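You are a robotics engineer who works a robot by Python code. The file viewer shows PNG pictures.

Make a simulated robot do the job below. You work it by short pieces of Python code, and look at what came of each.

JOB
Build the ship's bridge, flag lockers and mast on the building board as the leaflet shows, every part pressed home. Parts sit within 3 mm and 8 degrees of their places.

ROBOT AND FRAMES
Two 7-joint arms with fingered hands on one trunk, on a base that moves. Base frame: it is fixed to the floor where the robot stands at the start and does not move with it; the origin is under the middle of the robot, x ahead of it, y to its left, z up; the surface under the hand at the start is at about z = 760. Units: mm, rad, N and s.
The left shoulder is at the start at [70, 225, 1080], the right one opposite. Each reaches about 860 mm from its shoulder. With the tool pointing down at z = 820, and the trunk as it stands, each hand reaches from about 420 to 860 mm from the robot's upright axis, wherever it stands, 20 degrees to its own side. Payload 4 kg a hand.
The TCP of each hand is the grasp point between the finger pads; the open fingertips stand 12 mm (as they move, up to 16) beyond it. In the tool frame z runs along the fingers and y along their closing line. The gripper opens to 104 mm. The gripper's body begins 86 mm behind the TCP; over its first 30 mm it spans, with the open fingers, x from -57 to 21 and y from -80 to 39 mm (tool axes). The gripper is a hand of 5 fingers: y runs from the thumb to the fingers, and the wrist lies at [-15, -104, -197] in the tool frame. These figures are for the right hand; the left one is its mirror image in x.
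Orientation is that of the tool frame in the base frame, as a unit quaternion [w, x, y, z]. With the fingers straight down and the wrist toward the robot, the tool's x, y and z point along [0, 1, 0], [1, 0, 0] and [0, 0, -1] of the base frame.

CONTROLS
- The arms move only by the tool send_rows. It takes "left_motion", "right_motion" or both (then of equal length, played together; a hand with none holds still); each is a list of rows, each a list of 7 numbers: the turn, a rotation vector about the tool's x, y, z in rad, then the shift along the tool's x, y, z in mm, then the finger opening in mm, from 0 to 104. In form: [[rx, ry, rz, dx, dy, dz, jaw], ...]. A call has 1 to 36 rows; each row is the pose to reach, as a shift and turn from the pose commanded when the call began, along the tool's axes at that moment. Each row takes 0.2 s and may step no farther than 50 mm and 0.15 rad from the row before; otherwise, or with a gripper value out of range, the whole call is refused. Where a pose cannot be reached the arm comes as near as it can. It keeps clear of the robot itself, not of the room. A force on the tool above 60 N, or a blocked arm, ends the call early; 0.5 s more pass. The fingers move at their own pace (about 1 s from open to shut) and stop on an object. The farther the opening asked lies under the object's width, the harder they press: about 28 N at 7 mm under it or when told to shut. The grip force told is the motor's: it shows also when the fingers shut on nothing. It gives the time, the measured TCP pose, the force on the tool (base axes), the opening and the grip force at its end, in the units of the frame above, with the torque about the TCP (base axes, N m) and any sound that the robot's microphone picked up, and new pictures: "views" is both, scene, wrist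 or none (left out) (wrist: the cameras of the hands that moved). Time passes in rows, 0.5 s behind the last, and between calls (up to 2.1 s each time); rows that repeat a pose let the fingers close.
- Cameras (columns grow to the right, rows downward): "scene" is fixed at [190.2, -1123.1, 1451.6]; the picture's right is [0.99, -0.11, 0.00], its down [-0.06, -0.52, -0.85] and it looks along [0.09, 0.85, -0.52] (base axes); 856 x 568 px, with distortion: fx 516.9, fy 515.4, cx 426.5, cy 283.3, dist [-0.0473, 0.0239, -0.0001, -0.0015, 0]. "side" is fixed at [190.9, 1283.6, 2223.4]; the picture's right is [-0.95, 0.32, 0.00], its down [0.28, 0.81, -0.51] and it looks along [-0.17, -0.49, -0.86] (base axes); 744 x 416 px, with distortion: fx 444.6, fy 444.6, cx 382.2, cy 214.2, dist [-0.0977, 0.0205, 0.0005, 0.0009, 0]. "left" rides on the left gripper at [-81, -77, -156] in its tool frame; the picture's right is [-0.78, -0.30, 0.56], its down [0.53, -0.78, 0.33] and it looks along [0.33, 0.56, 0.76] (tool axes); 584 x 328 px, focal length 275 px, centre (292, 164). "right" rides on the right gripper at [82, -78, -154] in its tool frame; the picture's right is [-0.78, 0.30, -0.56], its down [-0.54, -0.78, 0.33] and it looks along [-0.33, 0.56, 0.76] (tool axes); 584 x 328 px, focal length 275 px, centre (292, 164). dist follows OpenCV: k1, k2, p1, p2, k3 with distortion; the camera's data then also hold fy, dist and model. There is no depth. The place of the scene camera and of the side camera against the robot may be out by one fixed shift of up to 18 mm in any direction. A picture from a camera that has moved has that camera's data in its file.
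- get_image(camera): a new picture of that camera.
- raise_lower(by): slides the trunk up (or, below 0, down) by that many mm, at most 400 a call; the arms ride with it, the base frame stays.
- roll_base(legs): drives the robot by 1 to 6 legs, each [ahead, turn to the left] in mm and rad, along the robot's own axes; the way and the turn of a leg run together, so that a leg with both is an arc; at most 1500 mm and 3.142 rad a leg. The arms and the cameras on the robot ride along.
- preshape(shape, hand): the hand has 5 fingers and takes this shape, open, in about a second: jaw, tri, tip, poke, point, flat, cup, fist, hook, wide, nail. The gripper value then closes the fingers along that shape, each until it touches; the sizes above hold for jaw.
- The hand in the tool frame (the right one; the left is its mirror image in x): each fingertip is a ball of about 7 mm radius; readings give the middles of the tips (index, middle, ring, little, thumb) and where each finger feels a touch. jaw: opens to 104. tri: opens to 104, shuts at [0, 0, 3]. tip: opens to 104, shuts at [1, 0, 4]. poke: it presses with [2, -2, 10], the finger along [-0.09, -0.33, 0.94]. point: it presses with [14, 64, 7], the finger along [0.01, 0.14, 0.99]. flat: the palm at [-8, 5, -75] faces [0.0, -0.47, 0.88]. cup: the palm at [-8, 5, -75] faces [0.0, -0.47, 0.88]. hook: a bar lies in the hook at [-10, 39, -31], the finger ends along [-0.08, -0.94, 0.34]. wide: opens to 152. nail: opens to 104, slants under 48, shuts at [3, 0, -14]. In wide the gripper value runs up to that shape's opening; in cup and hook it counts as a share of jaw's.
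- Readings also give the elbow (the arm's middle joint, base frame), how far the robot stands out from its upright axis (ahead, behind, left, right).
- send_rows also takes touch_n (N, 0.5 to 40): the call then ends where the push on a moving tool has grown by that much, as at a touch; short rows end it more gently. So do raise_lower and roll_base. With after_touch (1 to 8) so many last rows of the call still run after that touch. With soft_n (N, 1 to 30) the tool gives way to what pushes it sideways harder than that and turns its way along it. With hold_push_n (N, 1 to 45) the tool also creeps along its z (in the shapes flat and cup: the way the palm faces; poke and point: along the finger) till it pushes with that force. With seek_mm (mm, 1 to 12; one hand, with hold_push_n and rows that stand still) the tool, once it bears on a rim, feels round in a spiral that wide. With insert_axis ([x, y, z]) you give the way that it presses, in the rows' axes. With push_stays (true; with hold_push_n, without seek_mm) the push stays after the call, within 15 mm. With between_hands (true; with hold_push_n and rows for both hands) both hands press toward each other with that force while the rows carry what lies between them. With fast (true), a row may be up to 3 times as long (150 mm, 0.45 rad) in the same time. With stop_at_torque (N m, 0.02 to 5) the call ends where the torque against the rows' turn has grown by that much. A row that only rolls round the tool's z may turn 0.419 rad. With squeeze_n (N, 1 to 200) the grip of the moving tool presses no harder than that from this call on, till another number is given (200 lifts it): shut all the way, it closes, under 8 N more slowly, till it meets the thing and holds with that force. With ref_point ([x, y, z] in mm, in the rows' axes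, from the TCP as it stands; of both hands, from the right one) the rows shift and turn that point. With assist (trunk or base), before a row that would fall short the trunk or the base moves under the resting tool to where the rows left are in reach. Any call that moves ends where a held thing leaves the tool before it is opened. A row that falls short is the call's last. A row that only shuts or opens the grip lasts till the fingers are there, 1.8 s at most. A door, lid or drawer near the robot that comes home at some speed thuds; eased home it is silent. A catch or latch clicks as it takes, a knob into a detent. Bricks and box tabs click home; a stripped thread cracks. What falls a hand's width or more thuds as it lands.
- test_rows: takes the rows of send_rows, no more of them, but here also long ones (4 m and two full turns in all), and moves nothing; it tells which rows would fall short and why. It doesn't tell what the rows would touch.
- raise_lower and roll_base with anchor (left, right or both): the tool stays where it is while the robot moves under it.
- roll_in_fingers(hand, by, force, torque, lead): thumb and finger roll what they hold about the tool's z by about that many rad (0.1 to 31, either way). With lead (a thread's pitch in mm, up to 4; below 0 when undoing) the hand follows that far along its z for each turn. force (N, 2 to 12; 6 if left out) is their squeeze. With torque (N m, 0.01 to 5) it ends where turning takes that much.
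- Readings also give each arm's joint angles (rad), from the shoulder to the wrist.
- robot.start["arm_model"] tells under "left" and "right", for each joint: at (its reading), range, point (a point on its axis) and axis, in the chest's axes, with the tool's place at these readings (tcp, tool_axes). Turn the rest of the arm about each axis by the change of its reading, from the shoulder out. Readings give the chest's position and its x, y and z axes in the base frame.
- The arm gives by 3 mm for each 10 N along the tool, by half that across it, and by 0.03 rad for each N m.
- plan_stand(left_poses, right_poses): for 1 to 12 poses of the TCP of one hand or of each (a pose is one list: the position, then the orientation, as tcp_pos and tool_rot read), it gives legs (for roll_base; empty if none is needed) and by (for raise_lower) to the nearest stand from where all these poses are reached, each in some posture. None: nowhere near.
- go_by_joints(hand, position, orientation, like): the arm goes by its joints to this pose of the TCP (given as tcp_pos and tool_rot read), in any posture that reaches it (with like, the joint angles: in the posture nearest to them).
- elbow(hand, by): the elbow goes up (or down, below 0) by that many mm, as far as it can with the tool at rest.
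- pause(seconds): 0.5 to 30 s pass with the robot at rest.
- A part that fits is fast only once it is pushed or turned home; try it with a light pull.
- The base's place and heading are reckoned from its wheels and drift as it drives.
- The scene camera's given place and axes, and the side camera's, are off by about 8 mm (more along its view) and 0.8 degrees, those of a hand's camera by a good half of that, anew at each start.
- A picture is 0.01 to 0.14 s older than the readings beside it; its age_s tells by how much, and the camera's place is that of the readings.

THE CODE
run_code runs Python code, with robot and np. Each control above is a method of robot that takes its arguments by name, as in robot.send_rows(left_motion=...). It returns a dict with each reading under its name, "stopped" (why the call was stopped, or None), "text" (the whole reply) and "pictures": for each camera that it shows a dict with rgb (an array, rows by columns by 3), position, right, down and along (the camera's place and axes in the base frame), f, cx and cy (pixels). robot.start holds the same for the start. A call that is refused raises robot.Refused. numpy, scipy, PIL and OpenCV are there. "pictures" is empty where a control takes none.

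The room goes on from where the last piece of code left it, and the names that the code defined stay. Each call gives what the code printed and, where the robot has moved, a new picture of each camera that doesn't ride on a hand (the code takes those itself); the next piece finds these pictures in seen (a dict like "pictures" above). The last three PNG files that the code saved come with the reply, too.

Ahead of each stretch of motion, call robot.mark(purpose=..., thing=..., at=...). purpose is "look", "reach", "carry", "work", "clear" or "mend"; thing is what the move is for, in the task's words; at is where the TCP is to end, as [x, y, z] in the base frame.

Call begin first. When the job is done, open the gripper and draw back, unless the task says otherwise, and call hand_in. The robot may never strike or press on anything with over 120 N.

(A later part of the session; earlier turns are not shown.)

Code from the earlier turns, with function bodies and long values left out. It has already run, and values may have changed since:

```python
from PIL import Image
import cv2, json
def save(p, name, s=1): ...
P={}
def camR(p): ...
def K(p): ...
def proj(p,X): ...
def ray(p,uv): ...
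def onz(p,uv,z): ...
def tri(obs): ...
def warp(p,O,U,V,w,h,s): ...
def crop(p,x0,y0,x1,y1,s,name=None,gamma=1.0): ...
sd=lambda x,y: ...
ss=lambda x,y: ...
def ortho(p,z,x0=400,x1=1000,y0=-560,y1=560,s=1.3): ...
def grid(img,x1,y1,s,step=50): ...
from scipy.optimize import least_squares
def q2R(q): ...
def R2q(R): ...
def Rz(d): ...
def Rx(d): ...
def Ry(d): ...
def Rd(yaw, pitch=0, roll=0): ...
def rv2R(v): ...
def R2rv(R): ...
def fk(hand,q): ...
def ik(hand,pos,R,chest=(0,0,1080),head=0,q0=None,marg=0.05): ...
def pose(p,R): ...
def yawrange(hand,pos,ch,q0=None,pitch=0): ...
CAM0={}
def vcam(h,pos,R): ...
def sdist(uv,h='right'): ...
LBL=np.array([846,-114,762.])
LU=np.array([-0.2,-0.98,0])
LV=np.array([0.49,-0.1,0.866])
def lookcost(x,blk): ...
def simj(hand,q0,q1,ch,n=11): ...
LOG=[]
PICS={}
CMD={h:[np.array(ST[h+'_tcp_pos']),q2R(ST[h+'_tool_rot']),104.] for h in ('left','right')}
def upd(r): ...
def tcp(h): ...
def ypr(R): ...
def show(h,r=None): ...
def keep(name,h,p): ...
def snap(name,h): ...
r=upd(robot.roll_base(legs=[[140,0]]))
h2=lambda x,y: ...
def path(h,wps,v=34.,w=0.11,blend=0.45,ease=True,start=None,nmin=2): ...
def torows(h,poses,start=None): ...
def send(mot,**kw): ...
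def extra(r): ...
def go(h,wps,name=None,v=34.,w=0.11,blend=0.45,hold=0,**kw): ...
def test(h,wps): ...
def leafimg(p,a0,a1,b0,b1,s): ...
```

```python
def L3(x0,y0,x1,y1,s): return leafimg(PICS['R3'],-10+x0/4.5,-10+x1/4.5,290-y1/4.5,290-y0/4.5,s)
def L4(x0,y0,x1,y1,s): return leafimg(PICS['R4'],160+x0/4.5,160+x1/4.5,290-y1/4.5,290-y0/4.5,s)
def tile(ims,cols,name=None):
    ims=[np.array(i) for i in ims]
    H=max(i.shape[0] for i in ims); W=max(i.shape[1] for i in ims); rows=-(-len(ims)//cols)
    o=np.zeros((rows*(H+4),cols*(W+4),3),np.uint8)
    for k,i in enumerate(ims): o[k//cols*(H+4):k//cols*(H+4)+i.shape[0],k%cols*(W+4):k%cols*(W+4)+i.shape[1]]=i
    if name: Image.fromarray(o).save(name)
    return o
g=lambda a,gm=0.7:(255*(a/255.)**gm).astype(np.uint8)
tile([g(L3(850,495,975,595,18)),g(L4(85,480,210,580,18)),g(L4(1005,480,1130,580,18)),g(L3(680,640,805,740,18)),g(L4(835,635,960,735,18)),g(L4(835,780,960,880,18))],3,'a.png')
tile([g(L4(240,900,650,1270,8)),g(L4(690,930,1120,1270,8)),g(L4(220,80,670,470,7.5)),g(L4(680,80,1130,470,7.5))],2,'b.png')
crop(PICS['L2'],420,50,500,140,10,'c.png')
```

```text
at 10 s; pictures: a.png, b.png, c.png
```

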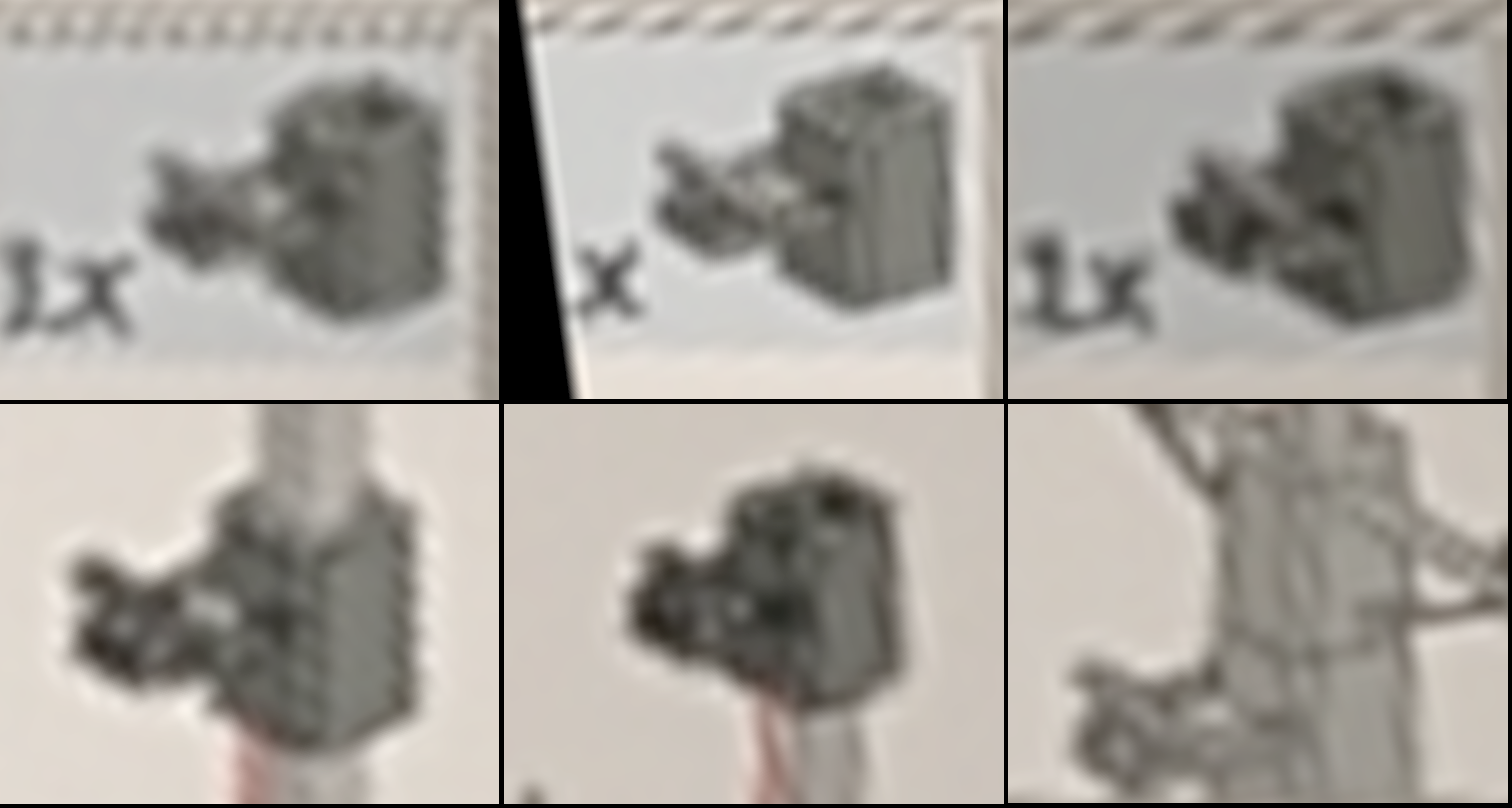

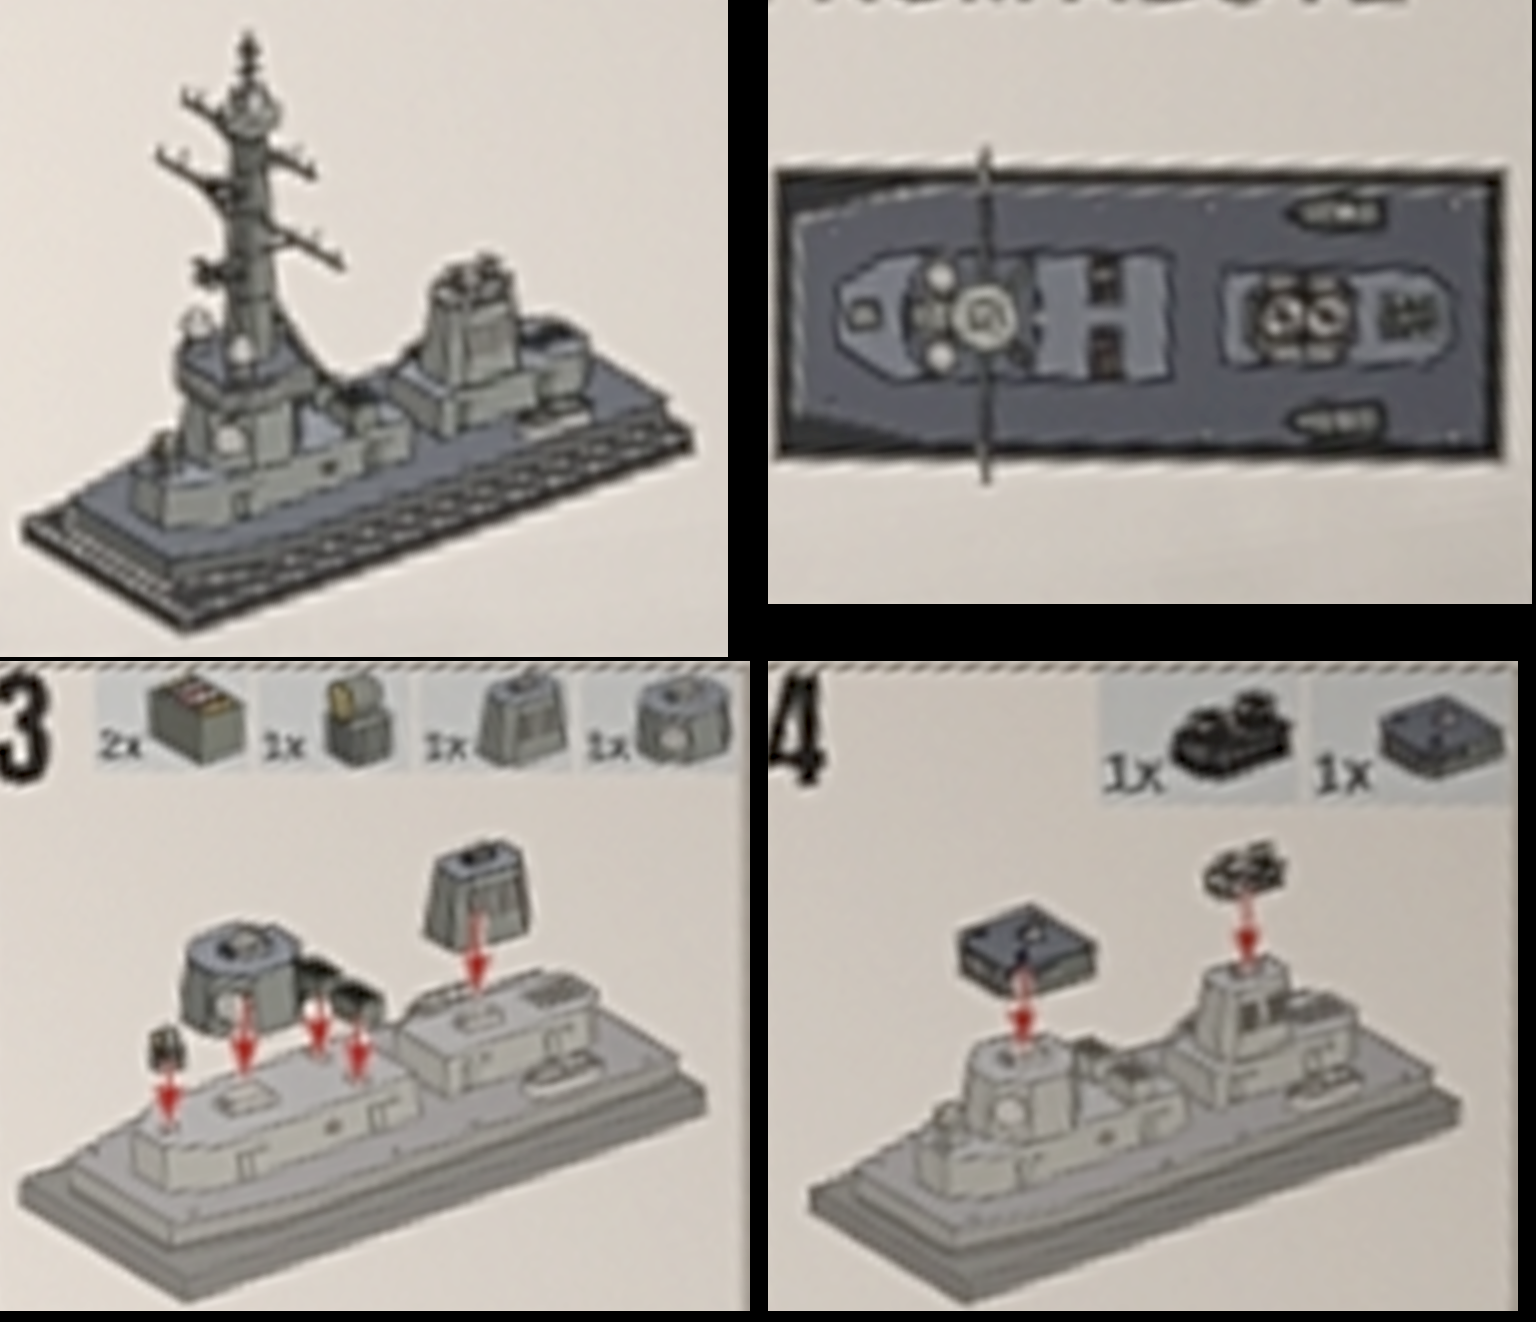

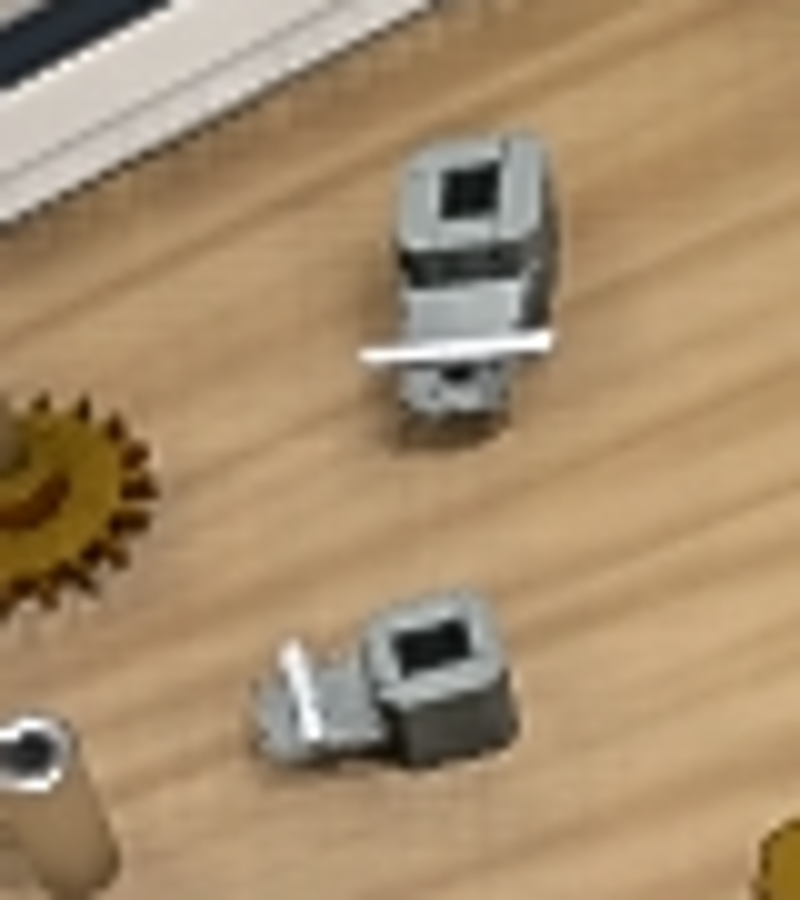

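```python
APX=dict(fdh=[662,-345,788],fdh_bow=[600,-335,788],fdh_st=[735,-360,788],adh=[590,-440,788],bridge=[660,-490,780],locker=[722,-510,772],yard=[545,-385,775],funnel=[748,-272,790],ciws=[680,-292,772],rad=[762,-335,770],boat1=[718,-127,768],boat2=[706,-193,768],keyF=[632,-48,790],keyA=[603,-200,790],disc=[790,-150,770])
def vis(h,pos,R,pts=APX):
    c=vcam(h,pos,R); u=proj(c,list(pts.values())); s=sdist(u,h)
    print(pos,ypr(R),' '.join(f"{k}:{int(a[0])},{int(a[1])}" +('' if b>3 else 'X') for k,a,b in zip(pts,u,s)))
vis('right',[690,-540,930],Rd(10))
vis('right',[680,-520,930],Rd(20))
vis('right',[690,-480,930],Rd(40))
vis('right',[662,-345,900],Rd(79))
vis('right',[690,-360,870],Rd(79))
```

```text
[690, -540, 930] [10. -0.  0.] fdh:24,131 fdh_bow:-77,173X fdh_st:110,98 adh:45,271 bridge:161,236 locker:211,203 yard:-93,286X funnel:43,25 ciws:-7,85X rad:110,77 boat1:-144,-75X boat2:-82,-8X keyF:-556,-222X keyA:-304,21X disc:-23,-68X
[680, -520, 930] [20. -0.  0.] fdh:87,119 fdh_bow:0,144X fdh_st:162,101 adh:80,247 bridge:185,233 locker:235,210 yard:-34,240X funnel:118,33 ciws:67,78 rad:163,84 boat1:-8,-59X boat2:25,-4X keyF:-238,-175X keyA:-131,1X disc:79,-46X
[690, -480, 930] [40. -0.  0.] fdh:149,132 fdh_bow:74,134 fdh_st:216,132 adh:99,246 bridge:195,262 locker:249,254 yard:11,208 funnel:200,69 ciws:147,94 rad:223,118 boat1:134,-15X boat2:141,26 keyF:25,-106X keyA:33,8 disc:192,4
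[662, -345, 900] [79. -0.  0.] fdh:231,236 fdh_bow:172,208 fdh_st:289,268X adh:106,341X bridge:177,426X locker:240,451X yard:74,250 funnel:309,196 ciws:251,197 rad:302,252X boat1:295,105 boat2:282,138 keyF:264,29 keyA:216,98 disc:331,137X
[690, -360, 870] [79. -0.  0.] fdh:220,207 fdh_bow:152,172 fdh_st:285,244X adh:69,316 bridge:153,415X locker:227,445X yard:36,213 funnel:307,170 ciws:244,168 rad:299,230X boat1:293,78 boat2:278,110 keyF:258,-4X keyA:205,59 disc:331,113X
at 10 s; pictures: none, as the robot has not moved
```

```python
robot.mark(purpose='reach',thing='forward deckhouse',at=[662,-345,880])
go('right',[([690,-490,925],Rd(32))],'R5')
go('right',[([665,-347,880],Rd(79))],'R6')
save(PICS['R5'],'a.png',2); save(PICS['R6'],'b.png',2)
```

```text
right t 12.6 pos [ 688.3 -489.4  926.3] ypr [32.   0.4  0.1] F [0.4, 0.1, 0.6] M [0.02, 0.0, 0.01] gap 103.7 grip 0.1 stopped None
   q [0.895, 1.203, -0.473, 1.37, 1.583, -1.401, -0.548] chest [139.9, -1.3, 1078.9]
  >> right joints allow a turn about the tool's z of: [3.491, -1.047]
right t 15.1 pos [ 665.4 -348.5  881.4] ypr [79.1  0.1 -0.2] F [-0.4, 0.3, -0.4] M [0.04, 0.01, 0.0] gap 103.7 grip 0.1 stopped None
   q [0.913, 0.99, -0.565, 1.459, 1.744, -1.63, -1.04] chest [139.8, -1.2, 1079.3]
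  >> right joints allow a turn about the tool's z of: [3.84, -2.094]
at 15 s; pictures: scene, side, a.png, b.png
```

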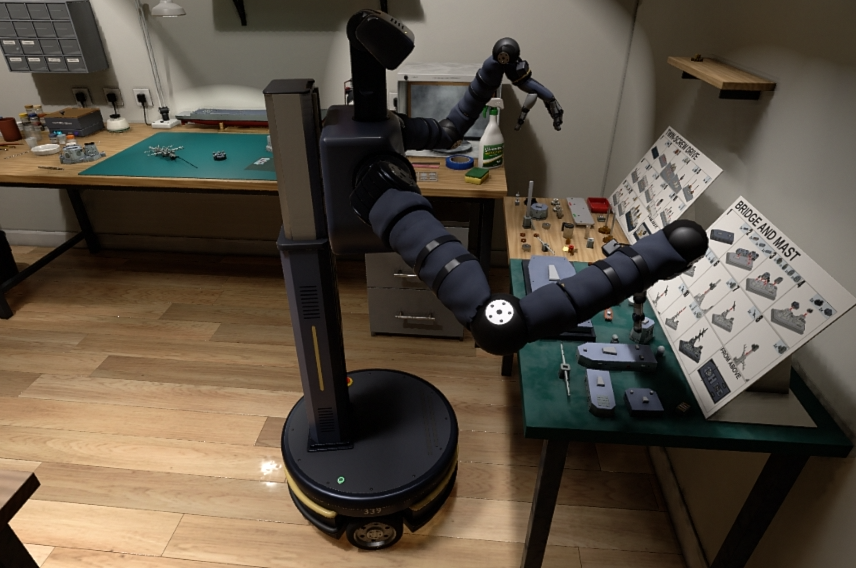

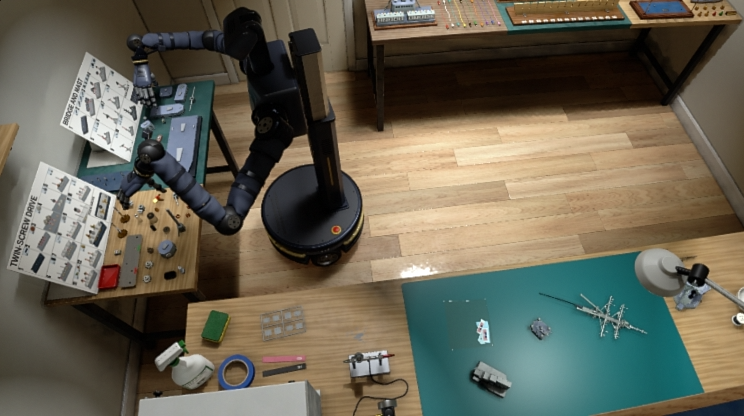

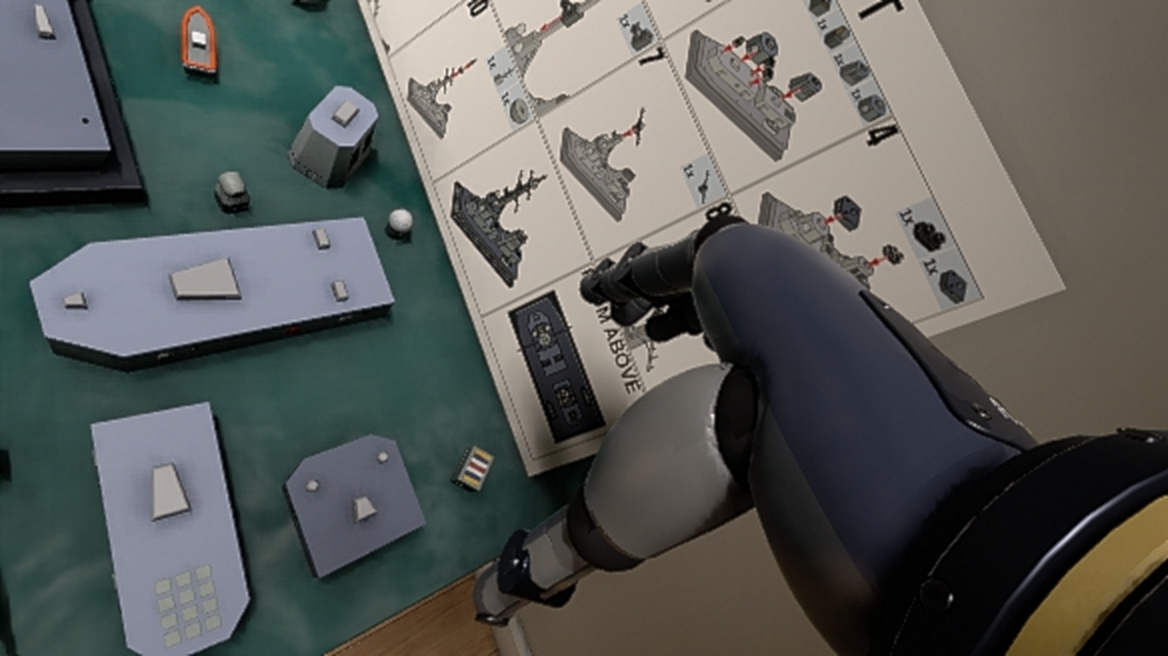

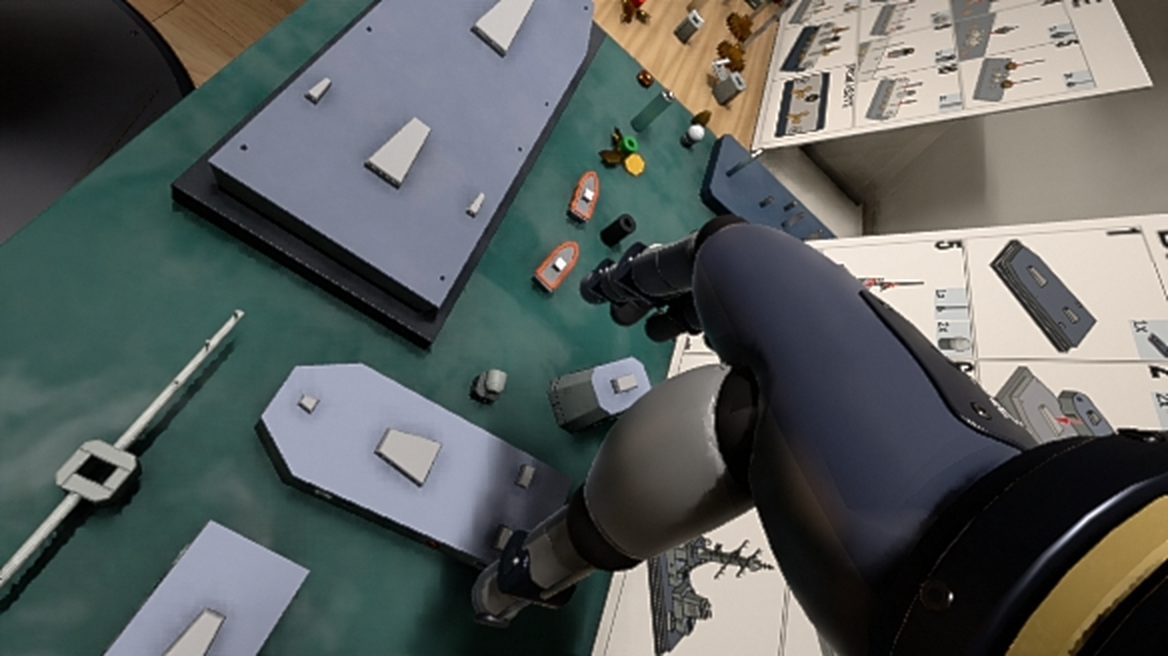

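```python
# ---- calibrated cameras
CAL={'right':np.zeros(7),'left':np.zeros(7),'pre':np.zeros(3)}   # rotvec(mrad), shift(mm) in camera axes, df
DP={}  # per-picture small corrections
PRE={'R0','R1','L0'}
def cam(name,cal=None,dp=None):
    cal=cal or CAL; p=PICS[name]; h=p['hand']
    A=camR(p); u,_,vt=np.linalg.svd(A); A=u@vt; pos=np.array(p['position'],float)
    c=cal[h]; d=(dp if dp is not None else DP).get(name,np.zeros(6))
    pos=pos+A.T@c[3:6]+d[3:6]; A=rv2R((c[:3]+d[:3])/1000)@A
    if name in PRE:
        Rp=Rz(np.degrees(cal['pre'][2]/1000)); pos=Rp@pos+np.r_[cal['pre'][:2],0]; A=A@Rp.T
    return dict(position=pos,right=A[0],down=A[1],along=A[2],f=275.2+c[6],cx=291.5,cy=163.5,rgb=p['rgb'],hand=h)
def rayf(c,uv):
    uv=np.array(uv,float).reshape(-1,2); return np.c_[(uv[:,0]-c['cx'])/c['f'],(uv[:,1]-c['cy'])/c['f'],np.ones(len(uv))]@camR(c)
def onplane(c,uv,O,N):
    d=rayf(c,uv); t=((O-c['position'])@N)/(d@N); return c['position']+d*t[:,None],t
def gray(a): return cv2.cvtColor(a,cv2.COLOR_RGB2GRAY).astype(np.float32)
def planeties(names,O,U,V,w,hh,s=1.5,half=13,srch=9,minres=0.28,nmax=150,thr=0.8,blur=1.3):
    ims={};oks={};res={}
    for n in names:
        c=cam(n); ims[n]=cv2.GaussianBlur(gray(warp(c,O,U,V,w,hh,s)),(0,0),blur)
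        gx,gy=np.meshgrid(np.arange(int(w*s))/s,np.arange(int(hh*s))/s); X=np.array(O)+gx.reshape(-1,1)*U+gy.reshape(-1,1)*V
        uv=proj(c,X); fr=((X-c['position'])@c['along'])>30
        J=np.stack([proj(c,X+U)-uv,proj(c,X+V)-uv],2); det=np.abs(J[:,0,0]*J[:,1,1]-J[:,0,1]*J[:,1,0]); smin=det/np.sqrt((J**2).sum((1,2))/1.3)
        ok=(sdist(uv,c['hand'])>2)&fr&(smin>minres); oks[n]=cv2.erode(ok.reshape(gx.shape).astype(np.uint8),np.ones((2*int(half*s)+1,)*2,np.uint8),borderValue=0); res[n]=smin.reshape(gx.shape)
    best=np.argmax([res[n]*oks[n] for n in names],0); T=[]
    hs=int(half*s); sr=int(srch*s)
    for k,n in enumerate(names):
        m=((best==k)&(oks[n]>0)).astype(np.uint8)
        pts=cv2.goodFeaturesToTrack(ims[n],nmax,0.05,12*s,mask=m,blockSize=15)
        if pts is None: continue
        for x,y in pts.reshape(-1,2).astype(int):
            tpl=ims[n][y-hs:y+hs+1,x-hs:x+hs+1]; ob={n:proj(cam(n),O+U*x/s+V*y/s)[0]}
            for n2 in names:
                if n2==n or not oks[n2][y,x]: continue
                big=cv2.copyMakeBorder(ims[n2],sr,sr,sr,sr,cv2.BORDER_REPLICATE)[y-hs:y+hs+2*sr+1,x-hs:x+hs+2*sr+1]
                cc=cv2.matchTemplate(big,tpl,cv2.TM_CCOEFF_NORMED); j,i=np.unravel_index(cc.argmax(),cc.shape)
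                if cc[j,i]<thr or min(i,j)==0 or max(i,j)==2*sr: continue
                gx=(cc[j,i+1]-cc[j,i-1])/2; gy=(cc[j+1,i]-cc[j-1,i])/2
                Hs=np.array([[cc[j,i+1]+cc[j,i-1]-2*cc[j,i],(cc[j+1,i+1]+cc[j-1,i-1]-cc[j+1,i-1]-cc[j-1,i+1])/4],[0,cc[j+1,i]+cc[j-1,i]-2*cc[j,i]]]); Hs[1,0]=Hs[0,1]
                ev=np.linalg.eigvalsh(-Hs)
                if ev[0]<0.15*ev[1]: continue
                d=-np.linalg.solve(Hs,[gx,gy])
                ob[n2]=proj(cam(n2),O+U*(x+i-sr+d[0])/s+V*(y+j-sr+d[1])/s)[0]
            if len(ob)>1: T.append(ob)
    return T
RN=['R0','R1','R2','R3','R4','R5','R6']
TIES={'leaf':dict(T=planeties(RN,LBL+LU*(-8)+LV*318,LU,-LV,440,322),O=LBL+LU*210+LV*150,U=LU.copy(),V=LV.copy(),p=np.zeros(3))}
from collections import Counter
print(len(TIES['leaf']['T']),Counter(n for t in TIES['leaf']['T'] for n in t))
```

```text
131 Counter({'R1': 101, 'R3': 82, 'R2': 80, 'R0': 74, 'R4': 46, 'R5': 37, 'R6': 10})
at 15 s; pictures: none, as the robot has not moved
```

```python
CL={ # clicks in 2x pictures
 'deck_sp':{'R0':(514,526),'R6':(209,160)},
 'deck_ss':{'R0':(578,422),'R6':(440,308),'R5':(110,149),'R1':(402,564)},
 'dot_ss':{'R0':(563,414),'R6':(442.5,278),'R5':(86,120.5),'R1':(378,560)},
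 'dot_sp':{'R0':(507,508),'R6':(244,147.5)},
 'dot_ms':{'R0':(478.5,338),'R6':(520,149),'R1':(231,480)},
 'dot_fs':{'R0':(437,301),'R6':(546.5,103.5),'R1':(164,443.5)},
 'dot_mp':{'R0':(405,437),'R6':(369,29),'R1':(68.5,625)},
 'fdh_b1':{'R5':(30,282),'R6':(296,366)},
 'fdh_b2':{'R5':(46,337),'R6':(261,417)},
 'fdh_s1':{'R5':(90,243),'R6':(362,363)},
 'fdh_s2':{'R5':(126,356),'R6':(294,478)},
 'adh_1':{'R5':(91,424),'R6':(212,521)},
 'adh_2':{'R5':(209,402),'R6':(309,570)},
 'rad':{'R5':(400,221),'R1':(512,472),'R2':(475,629)},
}
def trif(obs):
    A=np.zeros((3,3));b=np.zeros(3)
    for c,uv in obs:
        d=rayf(c,uv)[0]; d/=np.linalg.norm(d); M=np.eye(3)-np.outer(d,d); A+=M; b+=M@c['position']
    X=np.linalg.solve(A,b); return X,np.array([proj(c,X)[0]-uv for c,uv in obs])
def tieres(tg,cams):
    N=np.cross(tg['U'],tg['V']); N=N+tg['U']*tg['p'][0]/1000+tg['V']*tg['p'][1]/1000; N/=np.linalg.norm(N); O=tg['O']+N*tg['p'][2]
    if 'idx' not in tg:
        tg['idx']={n:(np.array([i for i,t in enumerate(tg['T']) if n in t]),np.array([t[n] for t in tg['T'] if n in t])) for n in {n for t in tg['T'] for n in t}}
    Xs=np.zeros((len(tg['T']),3)); ws=np.zeros(len(tg['T']))
    for n,(ii,uv) in tg['idx'].items():
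        X,t=onplane(cams[n],uv,O,N); w=1/t**2; Xs[ii]+=X*w[:,None]; ws[ii]+=w
    Xs/=ws[:,None]
    return np.concatenate([(proj(cams[n],Xs[ii])-uv).ravel() for n,(ii,uv) in sorted(tg['idx'].items())])
def ba0(names,usef=True):
    def un(x):
        cal={'right':x[:7],'left':CAL['left'],'pre':x[7:10]}; TIES['leaf']['p']=x[10:13]
        return cal,{n:x[13+6*i:19+6*i] for i,n in enumerate(names)}
    def f(x):
        cal,dp=un(x); cams={n:cam(n,cal,dp) for n in names}
        r=[tieres(TIES['leaf'],cams)/0.25]
        for k,o in CL.items(): r.append(trif([(cams[n],h2(*uv)) for n,uv in o.items()])[1].ravel()/0.4)
        r.append(x[:7]/np.array([8,8,8,4,4,4,1.0 if usef else 0.01])); r.append(x[7:10]/np.array([3,3,4]))
        r.append((x[13:].reshape(-1,6)/np.array([0.7,0.7,0.7,0.3,0.3,0.3])).ravel())
        return np.concatenate(r)
    s=least_squares(f,np.zeros(13+6*len(names)),loss='soft_l1'); cal,dp=un(s.x)
    CAL.update(cal); DP.update(dp); cov=np.linalg.inv(s.jac.T@s.jac)
    print('cal',np.round(s.x[:13],2).tolist()); print('sd',np.round(np.sqrt(np.diag(cov))[:13],2).tolist())
    for n in names: print(n,np.round(dp[n],2).tolist())
    cams={n:cam(n) for n in names}; r=tieres(TIES['leaf'],cams); print('tie rms',np.sqrt((r**2).mean()),np.median(abs(r)))
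    for k,o in CL.items():
        X,e=trif([(cams[n],h2(*uv)) for n,uv in o.items()]); print(k,X,np.abs(e).max().round(2))
ba0(RN)
```

```text
cal [14.59, 3.39, 7.77, 7.01, 1.68, -3.32, 0.09, -1.17, 0.69, -0.8, 0.53, 0.63, 10.09]
sd [1.14, 1.37, 1.74, 0.42, 0.68, 1.24, 0.57, 0.74, 1.35, 1.39, 2.27, 1.93, 1.29]
R0 [-0.26, -4.06, -0.23, 0.15, -0.0, 0.06]
R1 [1.44, 0.66, 1.0, -0.17, 0.01, -0.36]
R2 [-0.17, 0.64, 0.29, 0.02, 0.39, -0.08]
R3 [0.1, -0.41, -0.84, 0.05, -1.07, 0.48]
R4 [0.02, 0.14, 0.17, 0.05, 0.12, -0.12]
R5 [0.09, -0.15, -1.47, 0.0, -0.24, 0.03]
R6 [-0.44, 0.13, 0.53, -0.11, 0.12, 0.08]
tie rms 0.03649346187396327 0.022691946591244516
deck_sp [ 516.8 -258.7  790.8] 1.02
deck_ss [ 631.  -281.8  792.6] 0.96
dot_ss [ 628.8 -265.   791.6] 0.18
dot_sp [ 526.3 -246.   792.7] 0.07
dot_ms [ 649.4 -157.2  792.2] 0.27
dot_fs [ 658.4 -108.5  792.6] 0.15
dot_mp [ 544.1 -139.4  793.5] 3.44
fdh_b1 [ 582.5 -329.4  779.1] 0.12
fdh_b2 [ 578.2 -354.6  778.7] 0.15
fdh_s1 [ 608.  -317.9  778.5] 0.08
fdh_s2 [ 598.3 -375.7  785.3] 0.13
adh_1 [ 577.2 -396.9  780.3] 0.24
adh_2 [ 617.5 -407.3  777.1] 0.25
rad [ 756.8 -345.9  772.2] 0.47
at 15 s; pictures: none, as the robot has not moved
```

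```python
del CL['dot_mp']
def view(name,box=None,s=6,lines=(),circ=(),gm=0.8,c=None,pts=(),ticks=True):
    c=c or cam(name); x0,y0,x1,y1=[int(v) for v in (box or (0,0,c['rgb'].shape[1],c['rgb'].shape[0]))]
    M=np.float32([[s,0,(0.5-x0)*s-0.5],[0,s,(0.5-y0)*s-0.5]])
    im=cv2.warpAffine(g(c['rgb'],gm),M,(int((x1-x0)*s),int((y1-y0)*s)),flags=cv2.INTER_CUBIC)
    T=lambda uv:tuple(int(round(v*16)) for v in np.clip((np.array(uv)-[x0,y0]+0.5)*s-0.5,-1e5,1e5))
    for L in lines:
        a,b=proj(c,L[:2]); cv2.line(im,T(a),T(b),L[2] if len(L)>2 else (255,0,255),1,cv2.LINE_AA,4)
    for X,r in circ:
        d=(np.array(X)-c['position'])@c['along']; cv2.circle(im,T(proj(c,X)[0]),int(r*c['f']/d*s*16),(0,255,0),1,cv2.LINE_AA,4)
    for uv in pts: cv2.circle(im,T(uv),20,(255,255,0),-1,cv2.LINE_AA,4)
    if ticks:
        st=10 if s>=5 else (20 if s>=3 else 50)
        for x in range(-(-x0//st)*st,x1,st):
            u=int((x-x0+0.5)*s); cv2.line(im,(u,0),(u,6),(0,255,255),1); cv2.putText(im,str(x),(u-10,16),0,0.35,(0,255,255),1)
        for y in range(-(-y0//st)*st,y1,st):
            u=int((y-y0+0.5)*s); cv2.line(im,(0,u),(6,u),(0,255,255),1); cv2.putText(im,str(y),(8,u+4),0,0.35,(0,255,255),1)
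    return im
def tipc(name): 
    p=PICS[name]; return [(p['tp']+p['tR']@np.array(t),7) for t in p['tips']]
tile([view('R4',(275,105,365,185),8,circ=tipc('R4'),gm=0.55),view('R6',(215,248,305,328),8,circ=tipc('R6'),gm=0.55)],2,'a.png')
ba0(RN)
for n in RN:
    p=PICS[n]; print(n,np.round(p['tR'].T@(p['position']-p['tp']),2).tolist(),np.round(R2rv((camR(p)@p['tR']).T@CAM0['right'][1])*1000,2).tolist())
```

```text
cal [14.77, 3.46, 7.6, 6.94, 1.92, -2.45, -0.31, -1.12, 0.4, -0.36, 0.11, 0.89, 9.54]
sd [1.15, 1.36, 1.74, 0.42, 0.67, 1.25, 0.59, 0.73, 1.33, 1.36, 2.25, 1.92, 1.3]
R0 [-0.39, -3.7, -0.26, 0.11, -0.0, 0.11]
R1 [1.59, 0.57, 0.84, -0.12, 0.01, -0.45]
R2 [-0.19, 0.65, 0.31, 0.07, 0.42, -0.12]
R3 [0.13, -0.37, -0.81, 0.03, -1.04, 0.48]
R4 [0.05, 0.14, 0.21, 0.01, 0.1, -0.11]
R5 [0.09, -0.19, -1.35, 0.03, -0.18, 0.03]
R6 [-0.37, 0.17, 0.51, -0.15, 0.1, 0.07]
tie rms 0.03522438923802447 0.022534498146661974
deck_sp [ 517.  -258.8  790.2] 1.21
deck_ss [ 631.2 -281.9  792. ] 0.92
dot_ss [ 629.  -265.1  791.1] 0.2
dot_sp [ 526.4 -246.1  792.2] 0.24
dot_ms [ 649.5 -157.3  791.7] 0.19
dot_fs [ 658.6 -108.5  792. ] 0.14
fdh_b1 [ 582.8 -329.2  777.9] 0.11
fdh_b2 [ 578.4 -354.5  777.5] 0.14
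fdh_s1 [ 608.3 -317.7  777.4] 0.09
fdh_s2 [ 598.6 -375.6  784.1] 0.12
adh_1 [ 577.4 -396.9  779.1] 0.25
adh_2 [ 617.8 -407.3  776. ] 0.23
rad [ 757.1 -346.   771.6] 0.48
R0 [83.3, -78.1, -154.3] [0.0, -0.0, 0.0]
R1 [81.8, -78.0, -155.92] [-2.29, 1.17, 1.9]
R2 [81.96, -77.39, -155.57] [-1.51, 1.48, 2.23]
R3 [84.43, -78.36, -154.25] [0.07, -1.31, 1.79]
R4 [83.9, -77.24, -155.26] [-0.29, -1.44, 3.75]
R5 [82.54, -76.1, -155.48] [0.4, -0.89, 0.32]
R6 [83.42, -76.82, -155.4] [-1.45, 2.24, 3.13]
at 15 s; pictures: a.png
```

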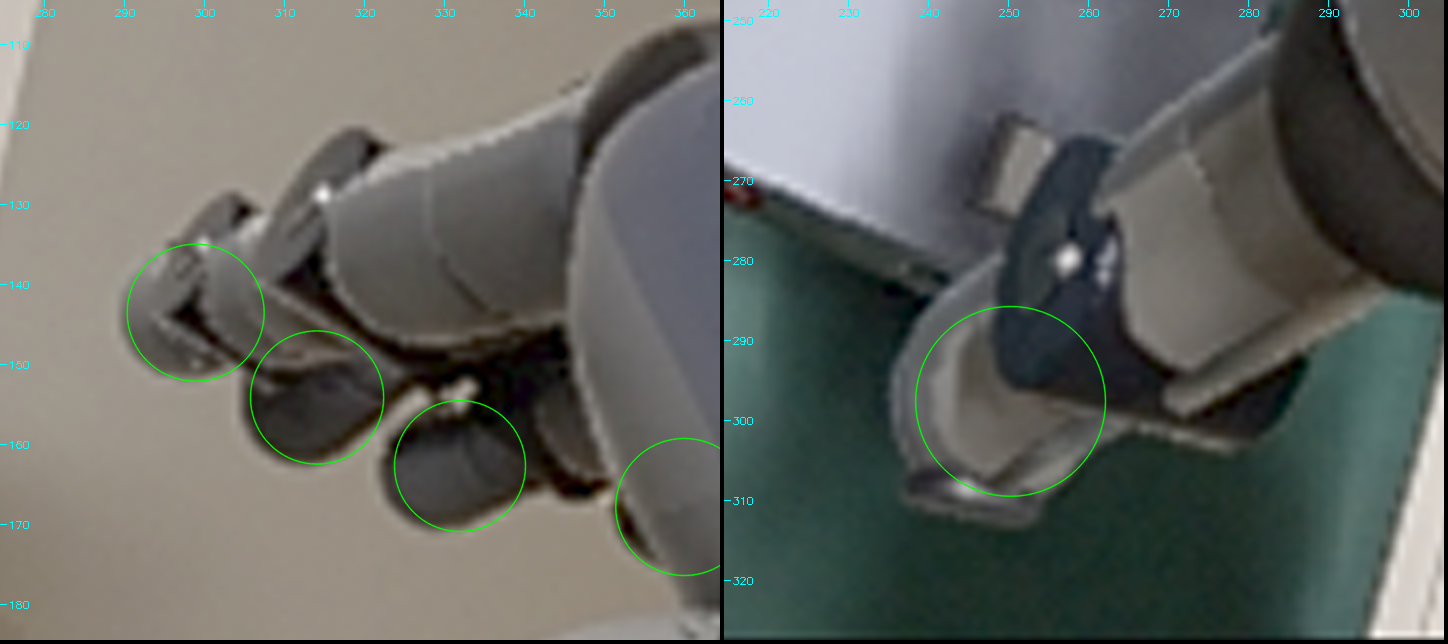

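```python
for i in range(3):
    r=robot.get_image(camera='right'); p=r['pictures']['right']; print(p['position'],p['along']*1000,p['age_s'],[k for k in r])
print(PICS['R6']['position'],PICS['R6']['along']*1000)
for n in RN+['L0','L2']:
    p=PICS[n]; h=p['hand']; a,b,_,_=fk(h,p['q']); 
    ST_=[l for l in [robot.start]+LOG if l.get(h+'_joint angles')==p['q']][-1]
    C=np.array(ST_['chest axes']).T; a=C@a+ST_['chest position']; b=C@b
    print(n,'fk-tcp',a-p['tp'],R2rv(b@p['tR'].T)*1000,'| cam in fk',b.T@(p['position']-a))
for l in LOG: print(l['time'],l['left_tcp_pos'],l['left_tool_rot'],l['left_joint angles'],l['chest position'],l['robot x, y, heading'])
```

```text
[ 568.3 -408.4 1036.3] [ 435.5  483.6 -759.2] 0.052 ['stopped', 'text', 'taken', 'pictures']
[ 568.3 -408.4 1036.3] [ 435.5  483.6 -759.2] 0.052 ['stopped', 'text', 'taken', 'pictures']
[ 568.3 -408.4 1036.3] [ 435.5  483.6 -759.2] 0.052 ['stopped', 'text', 'taken', 'pictures']
[ 568.3 -408.4 1036.3] [ 435.5  483.6 -759.2]
R0 fk-tcp [-1.3  2.   0.4] [0.  0.3 1.1] | cam in fk [  81.4  -76.7 -153.8]
R1 fk-tcp [ 0.  -1.2  0.1] [ 1.5 -0.   0.6] | cam in fk [  83.2  -78.1 -155.4]
R2 fk-tcp [ 1.2 -0.9  0.6] [1.2 1.3 0.4] | cam in fk [  82.9  -79.  -155.2]
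R3 fk-tcp [ 0.4 -2.2  0.7] [ 0.1  1.2 -3.2] | cam in fk [  86.   -79.6 -153.4]
R4 fk-tcp [ 0.7 -0.7  0.5] [ 0.3 -0.4 -0.8] | cam in fk [  84.1  -78.2 -155. ]
R5 fk-tcp [ 1.1 -1.1  0.6] [-0.4  0.3 -1. ] | cam in fk [  83.9  -76.6 -154.9]
R6 fk-tcp [-0.4  0.8  0.7] [ 0.3  0.5 -1.5] | cam in fk [  82.8  -77.6 -154.7]
L0 fk-tcp [-1.5  1.9  0.1] [-0.   0.3 -1.1] | cam in fk [ -83.3  -75.4 -155.2]
L2 fk-tcp [-0.7 -0.3  2.5] [ 1.4 -1.1  1. ] | cam in fk [ -81.1  -77.6 -155.6]
4.5 [519.7, 321.0, 1055.0] [0.0, 0.707, 0.707, 0.0] [1.141, 0.831, -0.328, 1.913, 1.014, -2.011, 0.524] [0.1, -0.5, 1078.4] [-1.3, 0.8, 0.001]
6.2 [660.3, 319.3, 1053.2] [0.0, 0.708, 0.706, -0.001] [1.141, 0.831, -0.328, 1.913, 1.014, -2.011, 0.524] [141.6, -1.2, 1078.6] [138.8, -2.1, -0.002]
7.8 [659.5, 319.1, 1055.6] [0.0, 0.708, 0.706, 0.0] [1.141, 0.831, -0.328, 1.913, 1.014, -2.011, 0.524] [139.8, -1.1, 1078.9] [138.6, -2.1, -0.002]
9.9 [659.5, 318.9, 1055.7] [0.0, 0.708, 0.706, 0.0] [1.141, 0.831, -0.328, 1.913, 1.014, -2.011, 0.524] [139.8, -1.3, 1078.9] [138.7, -2.1, -0.002]
12.6 [659.5, 319.0, 1055.7] [0.0, 0.708, 0.706, 0.0] [1.141, 0.831, -0.328, 1.913, 1.014, -2.011, 0.524] [139.9, -1.3, 1078.9] [138.6, -2.1, -0.002]
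15.1 [659.4, 319.0, 1055.7] [0.0, 0.708, 0.706, 0.0] [1.14, 0.831, -0.328, 1.913, 1.014, -2.011, 0.524] [139.8, -1.2, 1079.3] [138.7, -2.1, -0.002]
at 15 s; pictures: none, as the robot has not moved
```

```python
def orth(A):
    u,_,vt=np.linalg.svd(A); return u@vt
MNT={}
def setmount():
    for h in('left','right'):
        ps=[p for p in PICS.values() if p['hand']==h]
        MNT[h]=(np.mean([p['tR'].T@(p['position']-p['tp']) for p in ps],0),orth(np.mean([camR(p)@p['tR'] for p in ps],0)))
setmount()
WC=[0.5,0.5]
def cam(name,cal=None,dp=None):
    cal=cal or CAL; p=PICS[name]; h=p['hand']
    key=tuple(WC)
    if p.get('_k')!=key:
        p['_k']=key
        p['_A']=orth(WC[1]*camR(p)+(1-WC[1])*MNT[h][1]@p['tR'].T); p['_p']=WC[0]*np.array(p['position'],float)+(1-WC[0])*(p['tp']+p['tR']@MNT[h][0])
    A=p['_A']; pos=p['_p']
    c=cal[h]; d=(dp if dp is not None else DP).get(name,np.zeros(6))
    pos=pos+A.T@c[3:6]+d[3:6]; A=rv2R((c[:3]+d[:3])/1000)@A
    if name in PRE:
        Rp=Rz(np.degrees(cal['pre'][2]/1000)); pos=Rp@pos+np.r_[cal['pre'][:2],0]; A=A@Rp.T
    return dict(position=pos,right=A[0],down=A[1],along=A[2],f=275.2+c[6],cx=291.5,cy=163.5,rgb=p['rgb'],hand=h)
import io,contextlib
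for wc in ([0,0],[0.5,0.5],[1,1],[0,1],[1,0]):
    WC[:]=wc
    with contextlib.redirect_stdout(io.StringIO()): ba0(RN)
    D=np.array([DP[n] for n in RN]); print(wc,np.round(CAL['right'],1).tolist(),'rot rms',np.sqrt((D[:,:3]**2).mean()).round(2),'pos rms',np.sqrt((D[:,3:]**2).mean()).round(2))
```

```text
[0, 0] [14.7, -0.6, 2.9, 7.7, 0.3, -4.6, -0.0] rot rms 0.37 pos rms 0.17
[0.5, 0.5] [14.7, 1.3, 5.0, 7.3, 1.2, -3.3, -0.3] rot rms 0.52 pos rms 0.18
[1, 1] [14.8, 3.5, 7.6, 6.9, 1.9, -2.4, -0.3] rot rms 1.0 pos rms 0.3
[0, 1] [15.1, 0.2, 3.2, 7.6, 0.6, -4.2, -0.2] rot rms 0.78 pos rms 0.21
[1, 0] [14.6, 2.1, 6.7, 7.0, 1.6, -2.9, -0.1] rot rms 0.71 pos rms 0.35
at 15 s; pictures: none, as the robot has not moved
```

```python
WC[:]=[0.2,0.15]
with contextlib.redirect_stdout(io.StringIO()): ba0(RN)
def bp(name,pts,z,sc=2):
    uv=(np.array(pts,float).reshape(-1,2)+0.5)/sc-0.5
    return onplane(cam(name),uv,np.array([0,0,z]),np.array([0,0,1.]))[0]
def loc(X,ps): return ((np.atleast_2d(X)-ps[:3])@Rz(ps[3]))
def t2(obs,sc=2):
    X,e=trif([(cam(n),(np.array(uv)+0.5)/sc-0.5) for n,uv in obs.items()]); print(X,'err',np.abs(e).max().round(2)); return X
D=bp('R0',[(514,526),(578,422),(376,240),(307,194),(219,259),(272,328)],791); print(D)
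ps=np.r_[(D[0]+D[1]+D[3]+D[4])/4,78.6]; print(ps); print(loc(D,ps))
print('keyF',loc(bp('R0',[(321,281),(334,271),(403,322),(385,341)],796),ps))
print('keyA',loc(bp('R6',[(415,118),(431,128),(398,184),(365,163)],796),ps))
print('keyP',loc(bp('R6',[(324,77),(331,81),(316,100),(305,95)],794),ps))
print('keyS',loc(bp('R6',[(479,192),(485,196),(474,214),(466,209)],794),ps))
print('board',loc(bp('R0',[(181,282),(314,186)],770),ps),loc(bp('R6',[(172,185),(431,343)],770),ps))
F=bp('R5',[(30,282),(46,337),(126,356),(394,301),(362,218),(90,243)],780); print(F)
pf=np.r_[(F[0]+F[1]+F[3]+F[4])/4,169]; print(pf); print(loc(F,pf))
print('k',loc(bp('R5',[(171,274),(176,296),(240,293),(228,258)],785),pf))
print('kc',loc(bp('R5',[(64,297),(66,304),(85,305),(81,292)],784),pf))
print('kl',loc(bp('R5',[(313,230),(324,229),(329,244),(319,246),(332,283),(342,280),(348,296),(337,298)],784),pf))
A=bp('R5',[(91,424),(209,402),(250,598),(229,639),(128,646)],779); print(A)
print(bp('R5',[(154,466),(173,463),(190,509),(152,517)],784))
B=bp('R5',[(285,484),(302,459),(373,434),(395,440),(426,522),(319,576)],775); print(B)
```

```text
[[ 517.1 -258.8  791. ]
 [ 632.1 -284.2  791. ]
 [ 680.9  -36.9  791. ]
 [ 681.9   27.8  791. ]
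 [ 593.2   43.3  791. ]
 [ 566.8  -14.   791. ]]
[ 606.1 -118.   791.    78.6]
[[-155.7   59.4    0. ]
 [-157.8  -58.4    0. ]
 [  94.3  -57.3    0. ]
 [ 157.9  -45.5    0. ]
 [ 155.5   44.5    0. ]
 [  94.2   59.1    0. ]]
keyF [[ 96.7   7.4   5. ]
 [ 96.2  -6.5   5. ]
 [ 28.8 -12.9   5. ]
 [ 28.4  10.6   5. ]]
keyA [[ -64.5    5.6    5. ]
 [ -63.1   -3.9    5. ]
 [-108.4   -8.1    5. ]
 [-109.6   10.1    5. ]]
keyP [[-78.4  50.7   3. ]
 [-77.8  47.2   3. ]
 [-93.7  45.8   3. ]
 [-95.3  50.7   3. ]]
keyS [[-78.  -44.4   3. ]
 [-77.7 -48.4   3. ]
 [-93.2 -48.5   3. ]
 [-93.7 -43.4   3. ]]
board [[163.7  68.4 -21. ]
 [166.3 -67.8 -21. ]] [[-163.1   68.1  -21. ]
 [-162.7  -67.   -21. ]]
[[ 583.3 -328.6  780. ]
 [ 578.9 -353.9  780. ]
 [ 599.3 -373.1  780. ]
 [ 723.5 -394.8  780. ]
 [ 732.4 -340.3  780. ]
 [ 608.7 -317.4  780. ]]
[ 654.5 -354.4  780.   169. ]
[[ 74.8 -11.8   0. ]
 [ 74.4  14.    0. ]
 [ 50.6  28.9   0. ]
 [-75.4  26.5   0. ]
 [-73.8 -28.7   0. ]
 [ 52.1 -27.6   0. ]]
k [[ 26.3  -5.5   5. ]
 [ 26.9   5.9   5. ]
 [  1.    9.1   5. ]
 [  1.4 -10.4   5. ]]
kc [[65.4 -1.3  4. ]
 [65.3  2.   4. ]
 [59.4  3.7  4. ]
 [59.5 -2.6  4. ]]
kl [[-43.  -21.9   4. ]
 [-48.9 -21.9   4. ]
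 [-48.9 -12.4   4. ]
 [-43.3 -11.9   4. ]
 [-43.5  10.9   4. ]
 [-49.3  10.1   4. ]
 [-49.5  20.    4. ]
 [-43.5  20.1   4. ]]
[[ 577.4 -395.7  779. ]
 [ 617.9 -406.9  779. ]
 [ 594.4 -495.   779. ]
 [ 581.3 -504.7  779. ]
 [ 553.6 -484.   779. ]]
[[ 588.4 -424.   784. ]
 [ 594.5 -426.4  784. ]
 [ 591.7 -447.7  784. ]
 [ 579.4 -443.2  784. ]]
[[ 628.6 -458.2  775. ]
 [ 640.5 -451.4  775. ]
 [ 676.5 -457.8  775. ]
 [ 685.1 -466.7  775. ]
 [ 677.4 -514.1  775. ]
 [ 621.7 -505.   775. ]]
at 15 s; pictures: none, as the robot has not moved
```

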